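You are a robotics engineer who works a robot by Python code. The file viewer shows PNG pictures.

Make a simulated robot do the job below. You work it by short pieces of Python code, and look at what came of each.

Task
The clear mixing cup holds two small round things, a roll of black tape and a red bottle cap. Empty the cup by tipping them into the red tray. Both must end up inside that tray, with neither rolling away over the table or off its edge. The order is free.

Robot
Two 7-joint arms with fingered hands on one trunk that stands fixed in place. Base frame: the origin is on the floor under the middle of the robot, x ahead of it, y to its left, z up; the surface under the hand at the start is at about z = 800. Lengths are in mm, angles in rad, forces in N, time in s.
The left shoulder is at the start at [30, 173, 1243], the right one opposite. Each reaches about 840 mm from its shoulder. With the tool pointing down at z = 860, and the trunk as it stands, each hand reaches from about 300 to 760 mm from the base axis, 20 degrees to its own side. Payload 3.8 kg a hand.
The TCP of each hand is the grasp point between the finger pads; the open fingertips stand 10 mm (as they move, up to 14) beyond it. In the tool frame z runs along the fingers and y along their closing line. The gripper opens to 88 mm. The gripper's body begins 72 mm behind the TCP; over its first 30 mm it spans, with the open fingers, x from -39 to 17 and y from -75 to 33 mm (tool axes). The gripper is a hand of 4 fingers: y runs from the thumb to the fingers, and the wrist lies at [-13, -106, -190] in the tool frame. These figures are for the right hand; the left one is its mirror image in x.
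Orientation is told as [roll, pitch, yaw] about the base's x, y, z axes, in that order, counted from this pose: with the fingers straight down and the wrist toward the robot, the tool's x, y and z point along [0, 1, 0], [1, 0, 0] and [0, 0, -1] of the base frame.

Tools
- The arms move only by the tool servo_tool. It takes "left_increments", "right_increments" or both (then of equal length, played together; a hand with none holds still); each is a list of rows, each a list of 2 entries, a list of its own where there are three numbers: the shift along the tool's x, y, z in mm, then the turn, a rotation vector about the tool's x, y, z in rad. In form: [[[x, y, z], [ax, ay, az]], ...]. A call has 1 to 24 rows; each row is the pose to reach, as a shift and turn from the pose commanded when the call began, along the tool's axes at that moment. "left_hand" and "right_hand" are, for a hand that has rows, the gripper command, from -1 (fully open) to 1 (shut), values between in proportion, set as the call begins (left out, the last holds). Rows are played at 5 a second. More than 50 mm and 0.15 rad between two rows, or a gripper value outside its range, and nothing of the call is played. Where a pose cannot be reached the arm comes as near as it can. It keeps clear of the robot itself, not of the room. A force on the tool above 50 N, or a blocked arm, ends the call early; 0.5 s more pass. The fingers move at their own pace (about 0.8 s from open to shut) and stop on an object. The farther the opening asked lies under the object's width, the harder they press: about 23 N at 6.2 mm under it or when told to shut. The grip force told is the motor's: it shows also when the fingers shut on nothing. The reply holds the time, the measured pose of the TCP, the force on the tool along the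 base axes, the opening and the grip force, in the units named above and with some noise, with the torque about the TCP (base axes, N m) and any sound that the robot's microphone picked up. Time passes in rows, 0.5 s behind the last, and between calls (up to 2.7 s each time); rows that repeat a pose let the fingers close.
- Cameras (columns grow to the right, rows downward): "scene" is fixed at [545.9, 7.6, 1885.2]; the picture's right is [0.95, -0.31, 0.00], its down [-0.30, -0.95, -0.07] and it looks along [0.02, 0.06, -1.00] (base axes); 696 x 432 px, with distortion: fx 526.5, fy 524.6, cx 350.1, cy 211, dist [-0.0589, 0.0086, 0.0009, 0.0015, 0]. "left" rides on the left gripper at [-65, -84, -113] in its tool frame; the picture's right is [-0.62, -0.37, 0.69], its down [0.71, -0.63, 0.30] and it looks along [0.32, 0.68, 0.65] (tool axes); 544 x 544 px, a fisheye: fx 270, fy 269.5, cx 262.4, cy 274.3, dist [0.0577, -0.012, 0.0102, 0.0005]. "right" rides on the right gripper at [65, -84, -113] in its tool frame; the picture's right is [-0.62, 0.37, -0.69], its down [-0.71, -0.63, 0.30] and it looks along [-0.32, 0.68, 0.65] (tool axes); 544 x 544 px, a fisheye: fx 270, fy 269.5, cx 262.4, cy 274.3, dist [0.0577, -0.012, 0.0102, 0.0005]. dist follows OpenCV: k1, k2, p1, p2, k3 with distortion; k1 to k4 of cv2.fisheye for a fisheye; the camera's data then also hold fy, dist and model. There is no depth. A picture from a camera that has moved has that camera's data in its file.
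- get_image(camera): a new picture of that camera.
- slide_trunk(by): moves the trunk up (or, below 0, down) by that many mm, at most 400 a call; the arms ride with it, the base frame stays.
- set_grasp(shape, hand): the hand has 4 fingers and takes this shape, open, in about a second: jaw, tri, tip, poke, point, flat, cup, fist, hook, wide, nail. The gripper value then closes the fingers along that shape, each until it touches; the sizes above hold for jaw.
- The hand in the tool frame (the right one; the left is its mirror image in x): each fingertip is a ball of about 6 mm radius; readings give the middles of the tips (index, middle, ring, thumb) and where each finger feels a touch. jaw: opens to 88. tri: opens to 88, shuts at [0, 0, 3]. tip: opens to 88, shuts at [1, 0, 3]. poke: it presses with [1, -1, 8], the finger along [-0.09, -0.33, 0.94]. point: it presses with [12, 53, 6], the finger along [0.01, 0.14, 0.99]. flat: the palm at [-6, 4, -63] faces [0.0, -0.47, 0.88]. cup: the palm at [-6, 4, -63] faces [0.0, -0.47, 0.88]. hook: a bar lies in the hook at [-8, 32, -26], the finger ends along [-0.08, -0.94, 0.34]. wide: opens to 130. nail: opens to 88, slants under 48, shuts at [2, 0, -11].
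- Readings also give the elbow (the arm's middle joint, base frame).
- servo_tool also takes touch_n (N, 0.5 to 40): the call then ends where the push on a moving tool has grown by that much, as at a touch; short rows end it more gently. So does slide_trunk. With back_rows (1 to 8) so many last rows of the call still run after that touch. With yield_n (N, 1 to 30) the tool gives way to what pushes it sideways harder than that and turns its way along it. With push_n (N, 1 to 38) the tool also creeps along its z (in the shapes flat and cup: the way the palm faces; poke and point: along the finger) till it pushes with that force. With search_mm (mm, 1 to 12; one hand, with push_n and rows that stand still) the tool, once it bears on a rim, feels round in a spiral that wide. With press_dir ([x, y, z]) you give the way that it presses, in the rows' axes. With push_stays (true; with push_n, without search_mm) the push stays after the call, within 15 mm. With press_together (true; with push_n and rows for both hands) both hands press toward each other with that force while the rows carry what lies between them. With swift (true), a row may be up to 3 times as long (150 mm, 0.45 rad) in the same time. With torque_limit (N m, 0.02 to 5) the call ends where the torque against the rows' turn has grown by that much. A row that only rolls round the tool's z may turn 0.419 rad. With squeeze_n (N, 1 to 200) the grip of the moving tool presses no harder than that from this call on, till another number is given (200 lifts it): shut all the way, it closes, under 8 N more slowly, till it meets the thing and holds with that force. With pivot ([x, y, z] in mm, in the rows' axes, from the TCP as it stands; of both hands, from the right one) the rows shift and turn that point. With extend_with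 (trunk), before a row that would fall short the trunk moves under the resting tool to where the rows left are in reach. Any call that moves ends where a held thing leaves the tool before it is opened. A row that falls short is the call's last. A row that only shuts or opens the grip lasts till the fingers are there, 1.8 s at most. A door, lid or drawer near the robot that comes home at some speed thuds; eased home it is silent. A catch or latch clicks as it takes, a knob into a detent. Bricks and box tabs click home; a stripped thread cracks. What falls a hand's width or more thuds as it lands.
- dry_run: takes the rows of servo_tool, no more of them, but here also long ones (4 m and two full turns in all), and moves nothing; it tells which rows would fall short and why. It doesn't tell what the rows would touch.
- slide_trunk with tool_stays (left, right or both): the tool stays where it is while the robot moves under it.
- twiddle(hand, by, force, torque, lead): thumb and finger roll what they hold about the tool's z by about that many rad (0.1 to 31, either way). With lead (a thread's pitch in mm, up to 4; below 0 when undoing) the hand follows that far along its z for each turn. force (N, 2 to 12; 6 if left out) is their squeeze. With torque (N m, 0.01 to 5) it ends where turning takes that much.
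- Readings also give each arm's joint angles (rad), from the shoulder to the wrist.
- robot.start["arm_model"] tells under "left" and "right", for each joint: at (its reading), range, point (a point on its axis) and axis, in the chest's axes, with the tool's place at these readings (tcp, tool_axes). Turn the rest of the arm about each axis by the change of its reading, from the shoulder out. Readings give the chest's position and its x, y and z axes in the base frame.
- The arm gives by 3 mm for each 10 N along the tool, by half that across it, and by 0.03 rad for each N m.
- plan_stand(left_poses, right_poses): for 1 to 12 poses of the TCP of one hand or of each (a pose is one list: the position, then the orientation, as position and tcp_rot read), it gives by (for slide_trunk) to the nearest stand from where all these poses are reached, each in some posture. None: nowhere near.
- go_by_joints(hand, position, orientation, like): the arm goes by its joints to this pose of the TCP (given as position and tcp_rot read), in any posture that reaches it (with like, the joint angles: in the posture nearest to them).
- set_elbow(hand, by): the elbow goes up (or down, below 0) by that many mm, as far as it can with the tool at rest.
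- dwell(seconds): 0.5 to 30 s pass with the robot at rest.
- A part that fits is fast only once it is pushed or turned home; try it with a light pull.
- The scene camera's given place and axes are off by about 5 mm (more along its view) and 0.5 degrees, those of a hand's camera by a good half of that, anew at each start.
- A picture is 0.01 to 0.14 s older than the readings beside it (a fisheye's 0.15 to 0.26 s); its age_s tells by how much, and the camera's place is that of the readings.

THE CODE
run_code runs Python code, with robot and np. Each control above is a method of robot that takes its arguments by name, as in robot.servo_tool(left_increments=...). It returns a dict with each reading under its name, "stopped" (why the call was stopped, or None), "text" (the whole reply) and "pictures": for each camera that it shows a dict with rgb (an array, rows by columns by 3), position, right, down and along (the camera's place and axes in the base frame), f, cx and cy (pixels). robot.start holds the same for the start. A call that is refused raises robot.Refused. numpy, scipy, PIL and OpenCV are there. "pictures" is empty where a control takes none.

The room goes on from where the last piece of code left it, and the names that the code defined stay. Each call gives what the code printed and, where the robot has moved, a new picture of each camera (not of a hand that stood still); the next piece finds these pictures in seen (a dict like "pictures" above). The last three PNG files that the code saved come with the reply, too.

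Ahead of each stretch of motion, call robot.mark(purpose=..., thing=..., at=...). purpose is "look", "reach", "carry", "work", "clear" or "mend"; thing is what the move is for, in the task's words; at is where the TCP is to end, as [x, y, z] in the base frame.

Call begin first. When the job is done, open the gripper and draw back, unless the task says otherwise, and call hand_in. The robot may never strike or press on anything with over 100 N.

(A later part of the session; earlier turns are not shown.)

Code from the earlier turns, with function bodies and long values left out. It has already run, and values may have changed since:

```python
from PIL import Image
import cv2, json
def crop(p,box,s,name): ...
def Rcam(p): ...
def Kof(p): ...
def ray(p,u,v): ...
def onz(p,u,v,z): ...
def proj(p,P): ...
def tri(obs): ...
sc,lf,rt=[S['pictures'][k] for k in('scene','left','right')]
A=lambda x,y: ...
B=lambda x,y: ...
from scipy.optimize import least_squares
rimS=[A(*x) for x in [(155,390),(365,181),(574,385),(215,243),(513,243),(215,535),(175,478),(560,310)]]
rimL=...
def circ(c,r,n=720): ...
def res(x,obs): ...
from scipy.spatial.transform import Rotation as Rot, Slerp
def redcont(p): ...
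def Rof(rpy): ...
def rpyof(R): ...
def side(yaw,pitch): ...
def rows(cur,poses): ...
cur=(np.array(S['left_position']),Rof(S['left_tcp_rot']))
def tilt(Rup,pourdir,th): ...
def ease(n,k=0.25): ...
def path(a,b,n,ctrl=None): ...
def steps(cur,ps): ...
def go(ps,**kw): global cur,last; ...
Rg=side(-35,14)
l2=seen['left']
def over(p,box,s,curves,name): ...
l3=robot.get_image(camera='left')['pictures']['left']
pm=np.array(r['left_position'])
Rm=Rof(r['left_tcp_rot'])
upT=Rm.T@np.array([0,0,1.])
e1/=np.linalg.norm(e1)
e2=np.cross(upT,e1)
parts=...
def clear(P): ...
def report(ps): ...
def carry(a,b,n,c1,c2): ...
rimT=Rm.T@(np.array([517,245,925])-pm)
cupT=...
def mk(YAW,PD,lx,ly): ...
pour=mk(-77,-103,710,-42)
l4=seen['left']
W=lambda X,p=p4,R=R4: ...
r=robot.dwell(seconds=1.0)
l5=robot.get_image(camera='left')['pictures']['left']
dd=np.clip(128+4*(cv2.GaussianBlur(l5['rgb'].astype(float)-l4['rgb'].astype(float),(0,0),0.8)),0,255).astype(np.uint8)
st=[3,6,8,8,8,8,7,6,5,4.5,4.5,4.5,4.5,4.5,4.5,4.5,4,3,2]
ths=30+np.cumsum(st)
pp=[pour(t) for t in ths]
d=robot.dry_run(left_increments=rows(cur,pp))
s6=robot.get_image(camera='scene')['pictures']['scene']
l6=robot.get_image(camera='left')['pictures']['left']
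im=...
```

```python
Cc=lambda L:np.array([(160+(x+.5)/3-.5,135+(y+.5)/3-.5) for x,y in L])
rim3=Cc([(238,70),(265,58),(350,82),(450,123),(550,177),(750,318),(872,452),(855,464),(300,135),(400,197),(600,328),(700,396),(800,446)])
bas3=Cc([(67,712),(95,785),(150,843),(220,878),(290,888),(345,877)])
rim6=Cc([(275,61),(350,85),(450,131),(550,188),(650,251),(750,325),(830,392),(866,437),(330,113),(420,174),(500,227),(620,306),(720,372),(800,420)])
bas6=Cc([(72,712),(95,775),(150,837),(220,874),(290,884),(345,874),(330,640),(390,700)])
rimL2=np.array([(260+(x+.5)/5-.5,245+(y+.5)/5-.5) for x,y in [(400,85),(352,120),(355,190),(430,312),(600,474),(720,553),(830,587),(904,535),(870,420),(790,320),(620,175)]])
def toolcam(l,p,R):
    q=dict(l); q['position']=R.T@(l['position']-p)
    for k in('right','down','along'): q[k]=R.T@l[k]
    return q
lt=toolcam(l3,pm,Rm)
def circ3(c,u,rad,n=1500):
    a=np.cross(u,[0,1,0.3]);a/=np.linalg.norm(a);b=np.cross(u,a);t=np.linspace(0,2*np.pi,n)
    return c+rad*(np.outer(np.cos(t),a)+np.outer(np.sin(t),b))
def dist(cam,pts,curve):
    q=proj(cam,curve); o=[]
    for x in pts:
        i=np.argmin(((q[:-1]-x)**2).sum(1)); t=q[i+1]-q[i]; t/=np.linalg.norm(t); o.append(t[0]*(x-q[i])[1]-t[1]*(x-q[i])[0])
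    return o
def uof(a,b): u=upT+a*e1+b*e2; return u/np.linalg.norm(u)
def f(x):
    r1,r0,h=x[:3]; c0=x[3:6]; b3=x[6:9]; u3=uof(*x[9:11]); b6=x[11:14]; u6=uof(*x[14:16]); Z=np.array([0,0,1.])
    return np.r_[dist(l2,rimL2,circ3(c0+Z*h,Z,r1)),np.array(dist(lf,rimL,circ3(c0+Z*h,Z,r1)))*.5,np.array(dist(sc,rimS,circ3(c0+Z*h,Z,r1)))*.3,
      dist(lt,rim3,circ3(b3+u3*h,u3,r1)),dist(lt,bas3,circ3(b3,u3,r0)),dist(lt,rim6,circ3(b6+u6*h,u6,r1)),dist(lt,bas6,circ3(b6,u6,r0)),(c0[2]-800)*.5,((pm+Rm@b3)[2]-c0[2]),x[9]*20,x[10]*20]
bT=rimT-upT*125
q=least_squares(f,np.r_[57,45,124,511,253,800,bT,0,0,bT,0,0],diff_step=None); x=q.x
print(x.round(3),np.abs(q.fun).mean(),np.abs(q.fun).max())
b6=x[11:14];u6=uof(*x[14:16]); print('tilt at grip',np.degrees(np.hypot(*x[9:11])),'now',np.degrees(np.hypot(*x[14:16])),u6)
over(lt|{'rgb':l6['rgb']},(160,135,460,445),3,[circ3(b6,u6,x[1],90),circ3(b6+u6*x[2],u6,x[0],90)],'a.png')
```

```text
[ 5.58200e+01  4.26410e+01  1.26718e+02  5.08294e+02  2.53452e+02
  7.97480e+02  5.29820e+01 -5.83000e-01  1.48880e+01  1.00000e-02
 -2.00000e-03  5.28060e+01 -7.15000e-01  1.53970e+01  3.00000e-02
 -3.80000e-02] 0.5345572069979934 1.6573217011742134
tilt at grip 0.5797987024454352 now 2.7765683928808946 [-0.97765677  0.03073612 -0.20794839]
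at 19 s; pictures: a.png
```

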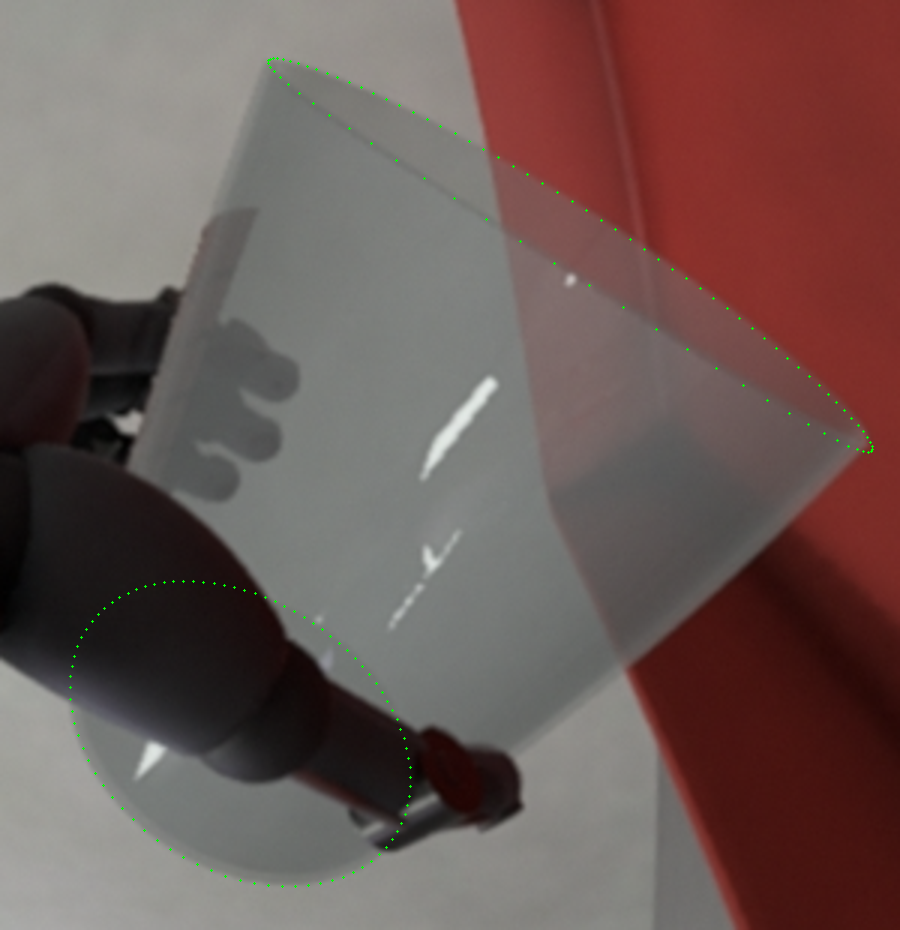

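```python
w=Rg@u6; ax=np.cross(w,[0,0,1.]); Rp=Rot.from_rotvec(ax/np.linalg.norm(ax)*np.arccos(w[2])).as_matrix()@Rg
Pp=np.array([509,253.5,(pm+Rm@x[6:9])[2]])-Rp@b6-np.array([.8,1.5,1.]); print(Pp)
cupT=np.vstack([circ3(b6+u6*h,u6,44+13*h/127,48) for h in np.linspace(0,127,8)])
def back(n):
    out=[];a=cur[0];b=Pp+[0,0,10];c1=a+[0,50,85];c2=b+[-15,15,220]
    sl=Slerp([0,1],Rot.from_matrix([side(-77,14),Rp]))
    for s in ease(n,.15):
        th=129.5*(1-np.interp(s,[0,.7,.78,.86,1],[0,.91,.975,1,1])); u=np.clip((s-.3)/.62,0,1);u=u*u*(3-2*u)
        out.append(((1-s)**3*a+3*s*(1-s)**2*c1+3*s*s*(1-s)*c2+s**3*b,tilt(sl(u).as_matrix(),-103+42*u,th)))
    return out
bp=back(24); report(bp); print(steps(cur,bp))
d=robot.dry_run(left_increments=rows(cur,bp));print(d['text'])
```

```text
[504.30446237 253.53897748 852.63424358]
[709. -27. 950.] tilt 128 cup wall/post/floor [ 47. 243.  53.] cam 32
[709. -23. 955.] tilt 125 cup wall/post/floor [ 49. 240.  60.] cam 43
[707. -16. 963.] tilt 119 cup wall/post/floor [ 53. 233.  71.] cam 62
[702.  -5. 974.] tilt 111 cup wall/post/floor [ 59. 223.  87.] thumb 88
[695.   9. 985.] tilt 103 cup wall/post/floor [ 65. 211. 105.] thumb 91
[685.  24. 994.] tilt 95 cup wall/post/floor [ 73. 198. 123.] thumb 95
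[ 674.   41. 1002.] tilt 86 cup wall/post/floor [ 75. 185. 141.] thumb 100
[ 661.   60. 1009.] tilt 78 cup wall/post/floor [ 78. 171. 149.] thumb 106
[ 647.   79. 1014.] tilt 70 cup wall/post/floor [ 80. 159. 148.] thumb 112
[ 632.   98. 1018.] tilt 62 cup wall/post/floor [ 83. 149. 147.] thumb 117
[ 617.  118. 1020.] tilt 53 cup wall/post/floor [ 87. 142. 146.] thumb 123
[ 601.  137. 1020.] tilt 45 cup wall/post/floor [ 91. 125. 144.] thumb 129
[ 586.  156. 1017.] tilt 37 cup wall/post/floor [ 95. 105. 141.] ring 131
[ 571.  175. 1012.] tilt 28 cup wall/post/floor [ 99.  89. 137.] ring 112
[ 556.  192. 1005.] tilt 20 cup wall/post/floor [103.  75. 133.] ring 97
[543. 208. 995.] tilt 12 cup wall/post/floor [107.  66. 127.] ring 84
[531. 222. 982.] tilt 6 cup wall/post/floor [112.  59. 118.] ring 76
[521. 233. 966.] tilt 3 cup wall/post/floor [118.  57. 105.] ring 72
[513. 243. 947.] tilt 2 cup wall/post/floor [124.  58.  88.] ring 72
[507. 250. 925.] tilt 3 cup wall/post/floor [129.  59.  66.] ring 75
[504. 253. 900.] tilt 3 cup wall/post/floor [131.  59.  41.] wrist 62
[504. 254. 880.] tilt 3 cup wall/post/floor [130.  57.  21.] wrist 42
[504. 254. 867.] tilt 3 cup wall/post/floor [128.  55.   8.] wrist 29
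[504. 254. 863.] tilt 3 cup wall/post/floor [128.  55.   4.] wrist 24
(np.float64(25.556314192732824), 0.1685752598165081)
every row is in reach
left fingertips at the last pose, as now bent (base frame): [[534.0, 296.0, 870.0], [534.0, 292.0, 855.0], [529.0, 295.0, 842.0], [477.0, 213.0, 862.0]]
at 19 s; pictures: scene
```

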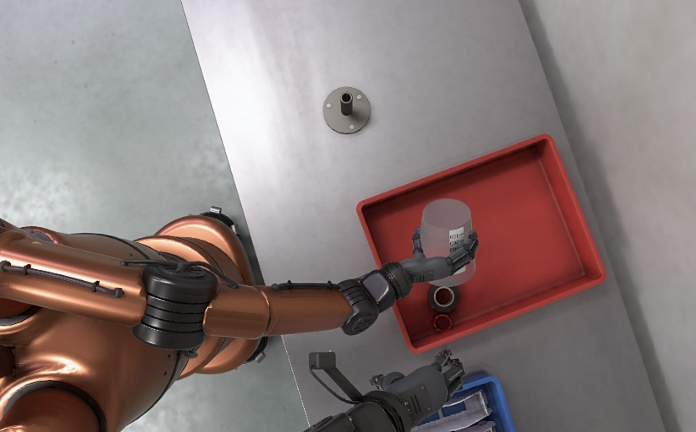

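```python
def back(n):
    out=[];a=cur[0];b=Pp+[0,0,10];c1=a+[0,45,75];c2=b+[-10,10,190]
    sl=Slerp([0,1],Rot.from_matrix([cur[1],Rp])); us=np.r_[ease(n-2,.13),1,1]
    for s,u in zip(ease(n,.18),us):
        out.append(((1-s)**3*a+3*s*(1-s)**2*c1+3*s*s*(1-s)*c2+s**3*b,sl(min(u,1)).as_matrix()))
    return out
bp=back(24); report(bp); print(steps(cur,bp))
d=robot.dry_run(left_increments=rows(cur,bp));print(d['text'])
okc=min(min(clear(p+cupT@R.T)[:2]) for p,R in bp); okh=min(min(clear(p+R@np.array(c)))-rad for p,R in bp for c,rad in parts.values()); print(okc,okh)
if 'every row is in reach' in d['text'] and steps(cur,bp)[1]<.15 and okc>25 and okh>15:
    robot.mark(purpose='carry',thing='clear mixing cup',at=Pp.round().tolist())
    go(bp)
```

```text
[709. -27. 949.] tilt 128 cup wall/post/floor [ 48. 243.  53.] cam 31
[709. -24. 953.] tilt 125 cup wall/post/floor [ 50. 240.  58.] cam 38
[708. -19. 959.] tilt 119 cup wall/post/floor [ 55. 235.  67.] cam 49
[704. -10. 968.] tilt 112 cup wall/post/floor [ 60. 226.  80.] cam 65
[697.   3. 977.] tilt 106 cup wall/post/floor [ 66. 215.  95.] cam 82
[688.  18. 985.] tilt 99 cup wall/post/floor [ 68. 202. 110.] thumb 84
[677.  35. 992.] tilt 92 cup wall/post/floor [ 68. 188. 125.] thumb 84
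[664.  54. 998.] tilt 86 cup wall/post/floor [ 71. 173. 139.] thumb 85
[ 650.   73. 1002.] tilt 79 cup wall/post/floor [ 73. 159. 143.] thumb 88
[ 635.   93. 1005.] tilt 72 cup wall/post/floor [ 76. 145. 140.] thumb 91
[ 619.  113. 1006.] tilt 65 cup wall/post/floor [ 79. 130. 137.] thumb 93
[ 603.  134. 1005.] tilt 58 cup wall/post/floor [ 84. 114. 133.] thumb 97
[ 587.  153. 1001.] tilt 52 cup wall/post/floor [ 90.  96. 127.] thumb 104
[572. 172. 996.] tilt 45 cup wall/post/floor [ 96.  79. 121.] thumb 113
[557. 190. 988.] tilt 38 cup wall/post/floor [102.  65. 113.] ring 100
[543. 207. 978.] tilt 31 cup wall/post/floor [109.  54. 103.] ring 87
[531. 221. 966.] tilt 24 cup wall/post/floor [116.  49.  93.] ring 77
[521. 233. 950.] tilt 18 cup wall/post/floor [122.  51.  80.] ring 72
[513. 243. 932.] tilt 11 cup wall/post/floor [126.  56.  65.] ring 71
[507. 250. 911.] tilt 5 cup wall/post/floor [129.  58.  48.] ring 75
[505. 253. 891.] tilt 3 cup wall/post/floor [130.  57.  31.] wrist 54
[504. 254. 876.] tilt 3 cup wall/post/floor [129.  56.  17.] wrist 37
[504. 254. 866.] tilt 3 cup wall/post/floor [128.  55.   7.] wrist 28
[504. 254. 863.] tilt 3 cup wall/post/floor [128.  55.   4.] wrist 24
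(np.float64(25.800513151697952), 0.12136930063231043)
every row is in reach
left fingertips at the last pose, as now bent (base frame): [[534.0, 296.0, 870.0], [534.0, 292.0, 855.0], [529.0, 295.0, 842.0], [477.0, 213.0, 862.0]]
47.51788274631258 24.17686958270224
time: 24.0
left_position: [505.8, 254.6, 865.2]
left_tcp_rot: [-1.357, -0.035, 0.963]
left_ft_force: [-1.0, -0.3, 0.0]
left_moment: [0.01, 0.03, 0.02]
left_opening: 95.9
left_grasp_force: 12.5
left_shape: wide
left_fingertips: [[-5.2, 51.8, 1.0], [9.1, 47.8, 4.9], [23.1, 45.9, 0.9], [-0.1, -49.1, 0.0]]
left_touch: [[-5.8, 46.6, -8.0], [9.2, 44.1, 5.0], [23.3, 43.1, -0.2], [0.0, -45.5, -9.5]]
left_joint angles: [0.515, 1.463, -0.178, 1.773, -0.447, -1.607, 1.183]
left_elbow: [310.2, 329.4, 1180.2]
left joints allow a turn about the tool's z of: [5.411, -4.014]
trunk travel left (down, up): [-250.0, 340.0]
chest position: [-0.1, 0.3, 1239.7]
chest axes: [[1.0, 0.0, -0.0003], [0.0, 1.0, 0.0], [0.0003, 0.0, 1.0]]
stopped None aim [504.3 253.5 862.6] [-1.361 -0.031  0.96 ]
at 24 s; pictures: scene, left
```

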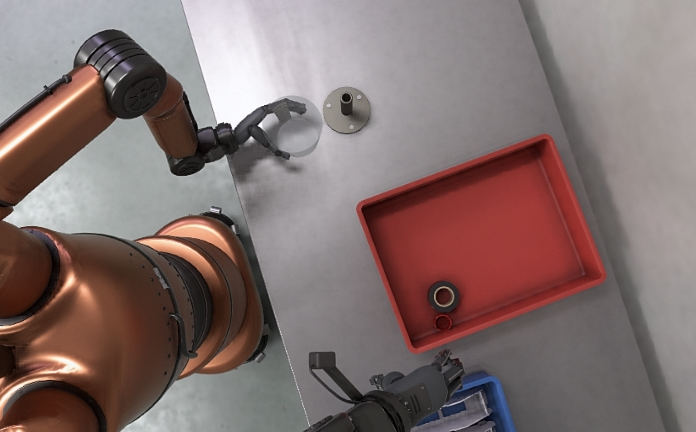

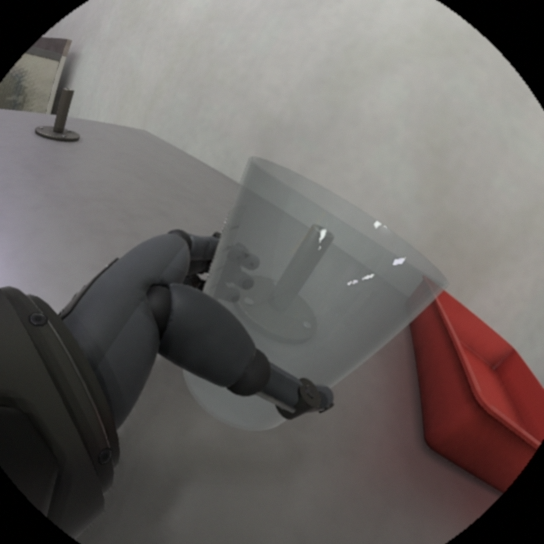

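```python
robot.mark(purpose='carry',thing='clear mixing cup',at=Pp.round().tolist())
p0=cur[0]
go([(p0-[0,0,dz],Rp) for dz in(4,7,9,10.5,12,13,14)],touch_n=3)
```

```text
time: 26.2
left_position: [505.5, 254.3, 850.9]
left_tcp_rot: [-1.357, -0.035, 0.963]
left_ft_force: [-0.4, -0.2, 0.9]
left_moment: [-0.01, -0.03, 0.01]
left_opening: 95.8
left_grasp_force: 12.0
left_shape: wide
left_fingertips: [[-5.2, 51.8, 1.0], [9.1, 47.8, 4.9], [23.1, 45.9, 0.9], [-0.1, -49.1, 0.0]]
left_touch: [[-7.3, 46.3, -8.6], [9.2, 43.7, 4.4], [23.4, 43.1, 0.6], [-0.8, -45.6, -9.5]]
left_joint angles: [0.517, 1.508, -0.188, 1.717, -0.44, -1.604, 1.199]
left_elbow: [309.0, 322.4, 1172.3]
left joints allow a turn about the tool's z of: [5.411, -3.84]
trunk travel left (down, up): [-248.0, 342.0]
chest position: [1.0, -0.3, 1241.5]
chest axes: [[1.0, 0.0, -0.0002], [0.0, 1.0, 0.0], [0.0002, 0.0, 1.0]]
stopped in row 7 (left hand): the force on the tool changed by as much as was asked; the commanded pose now lies on the row's line, as far along as the tool got
stopped stopped in row 7 (left hand): the force on the tool changed by as much as was asked; the commanded pose now lies on the row's line, as far along as the tool got aim [504.3 253.5 848.6] [-1.361 -0.031  0.96 ]
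at 26 s; pictures: scene, left
```

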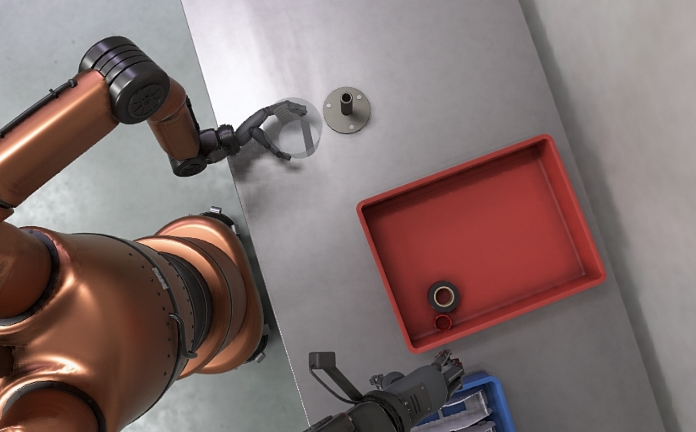

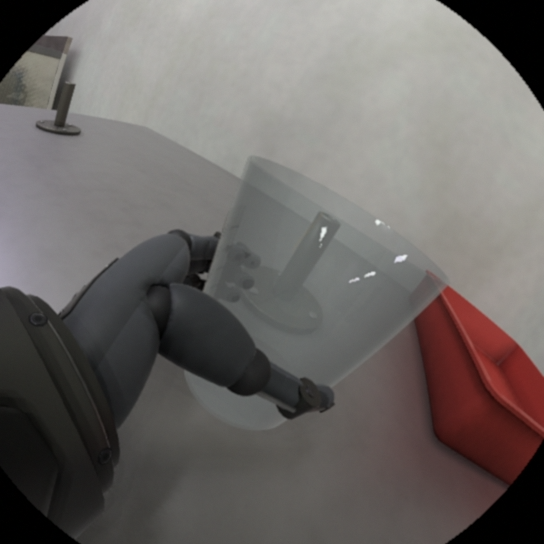

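```python
end=(cur[0]-Rp[:,2]*115+[0,0,75],cur[1])
ps=[cur]*3+path(cur,end,9,ctrl=cur[0]-Rp[:,2]*90)
d=robot.dry_run(left_increments=rows(cur,ps));print(d['text'],steps(cur,ps))
if 'every row is in reach' in d['text']:
    robot.mark(purpose='clear',thing='clear mixing cup',at=end[0].round().tolist())
    go(ps,left_hand=-1)
    s7=robot.get_image(camera='scene')['pictures']['scene']
    Image.fromarray(np.hstack([sc['rgb'][70:375,240:620],s7['rgb'][70:375,240:620]])).resize((1520,610),Image.BICUBIC).save('a.png')
```

```text
every row is in reach
left fingertips at the last pose, as now bent (base frame): [[443.0, 360.0, 955.0], [441.0, 357.0, 941.0], [436.0, 359.0, 928.0], [384.0, 278.0, 948.0]] (np.float64(23.983836677055876), 1.1602341608539127e-16)
time: 29.9
left_position: [412.7, 317.8, 950.1]
left_tcp_rot: [-1.356, -0.035, 0.963]
left_ft_force: [-0.6, -0.1, 0.7]
left_moment: [0.01, 0.03, 0.0]
left_opening: 129.7
left_grasp_force: 0.1
left_shape: wide
left_fingertips: [[-5.2, 69.7, -12.4], [9.2, 70.5, -10.9], [22.6, 70.6, -14.6], [-0.4, -71.3, -12.6]]
left_joint angles: [0.634, 1.18, -0.333, 2.166, -0.686, -1.782, 1.187]
left_elbow: [273.7, 387.4, 1261.8]
left joints allow a turn about the tool's z of: [4.538, -1.571]
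trunk travel left (down, up): [-248.0, 342.0]
chest position: [1.0, -0.2, 1241.1]
chest axes: [[1.0, 0.0, -0.0002], [0.0, 1.0, -0.0001], [0.0002, 0.0001, 1.0]]
stopped None aim [412.9 318.2 949.8] [-1.357 -0.035  0.963]
at 30 s; pictures: scene, left, a.png
```

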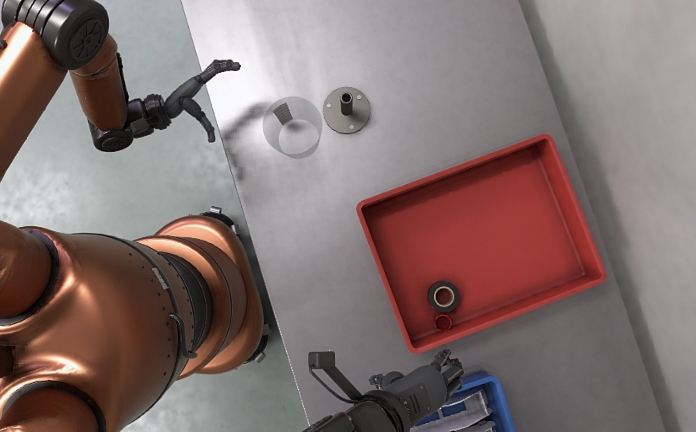

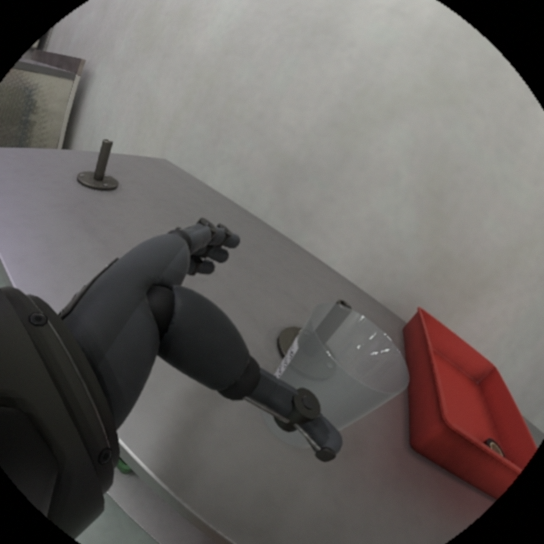

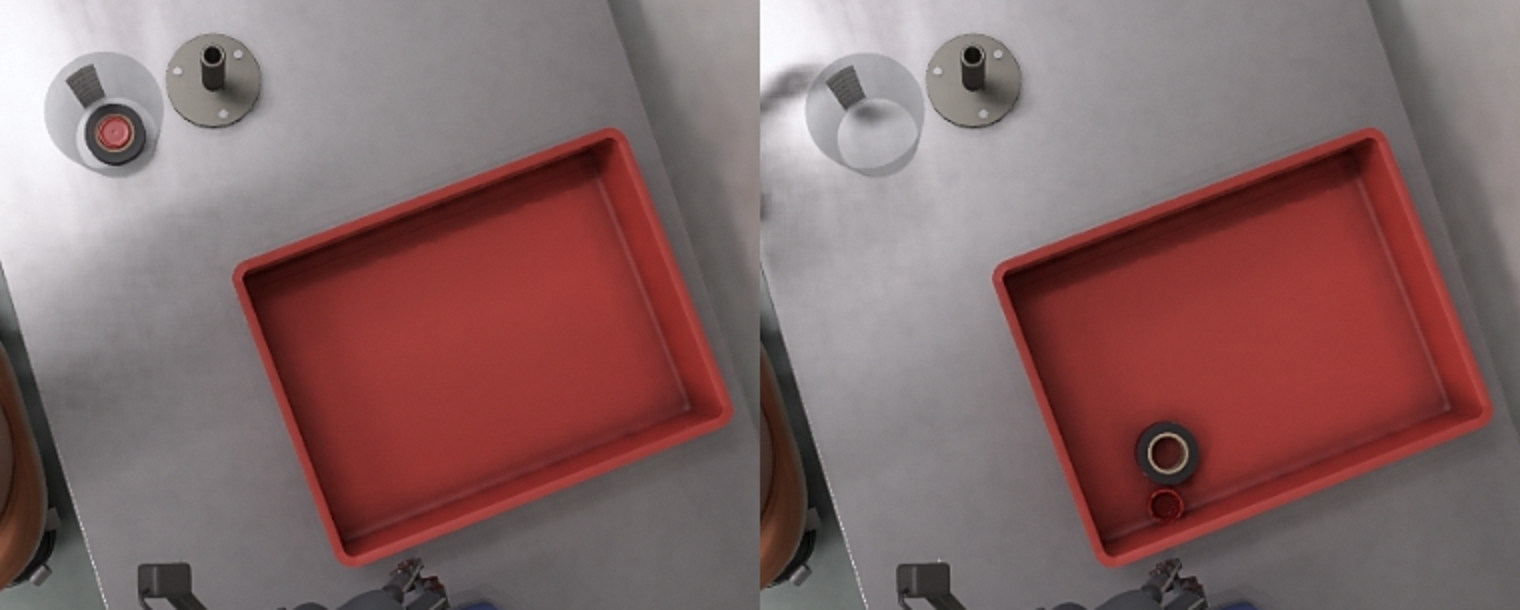

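Request:
hand_in()

```text
Handed in.
```

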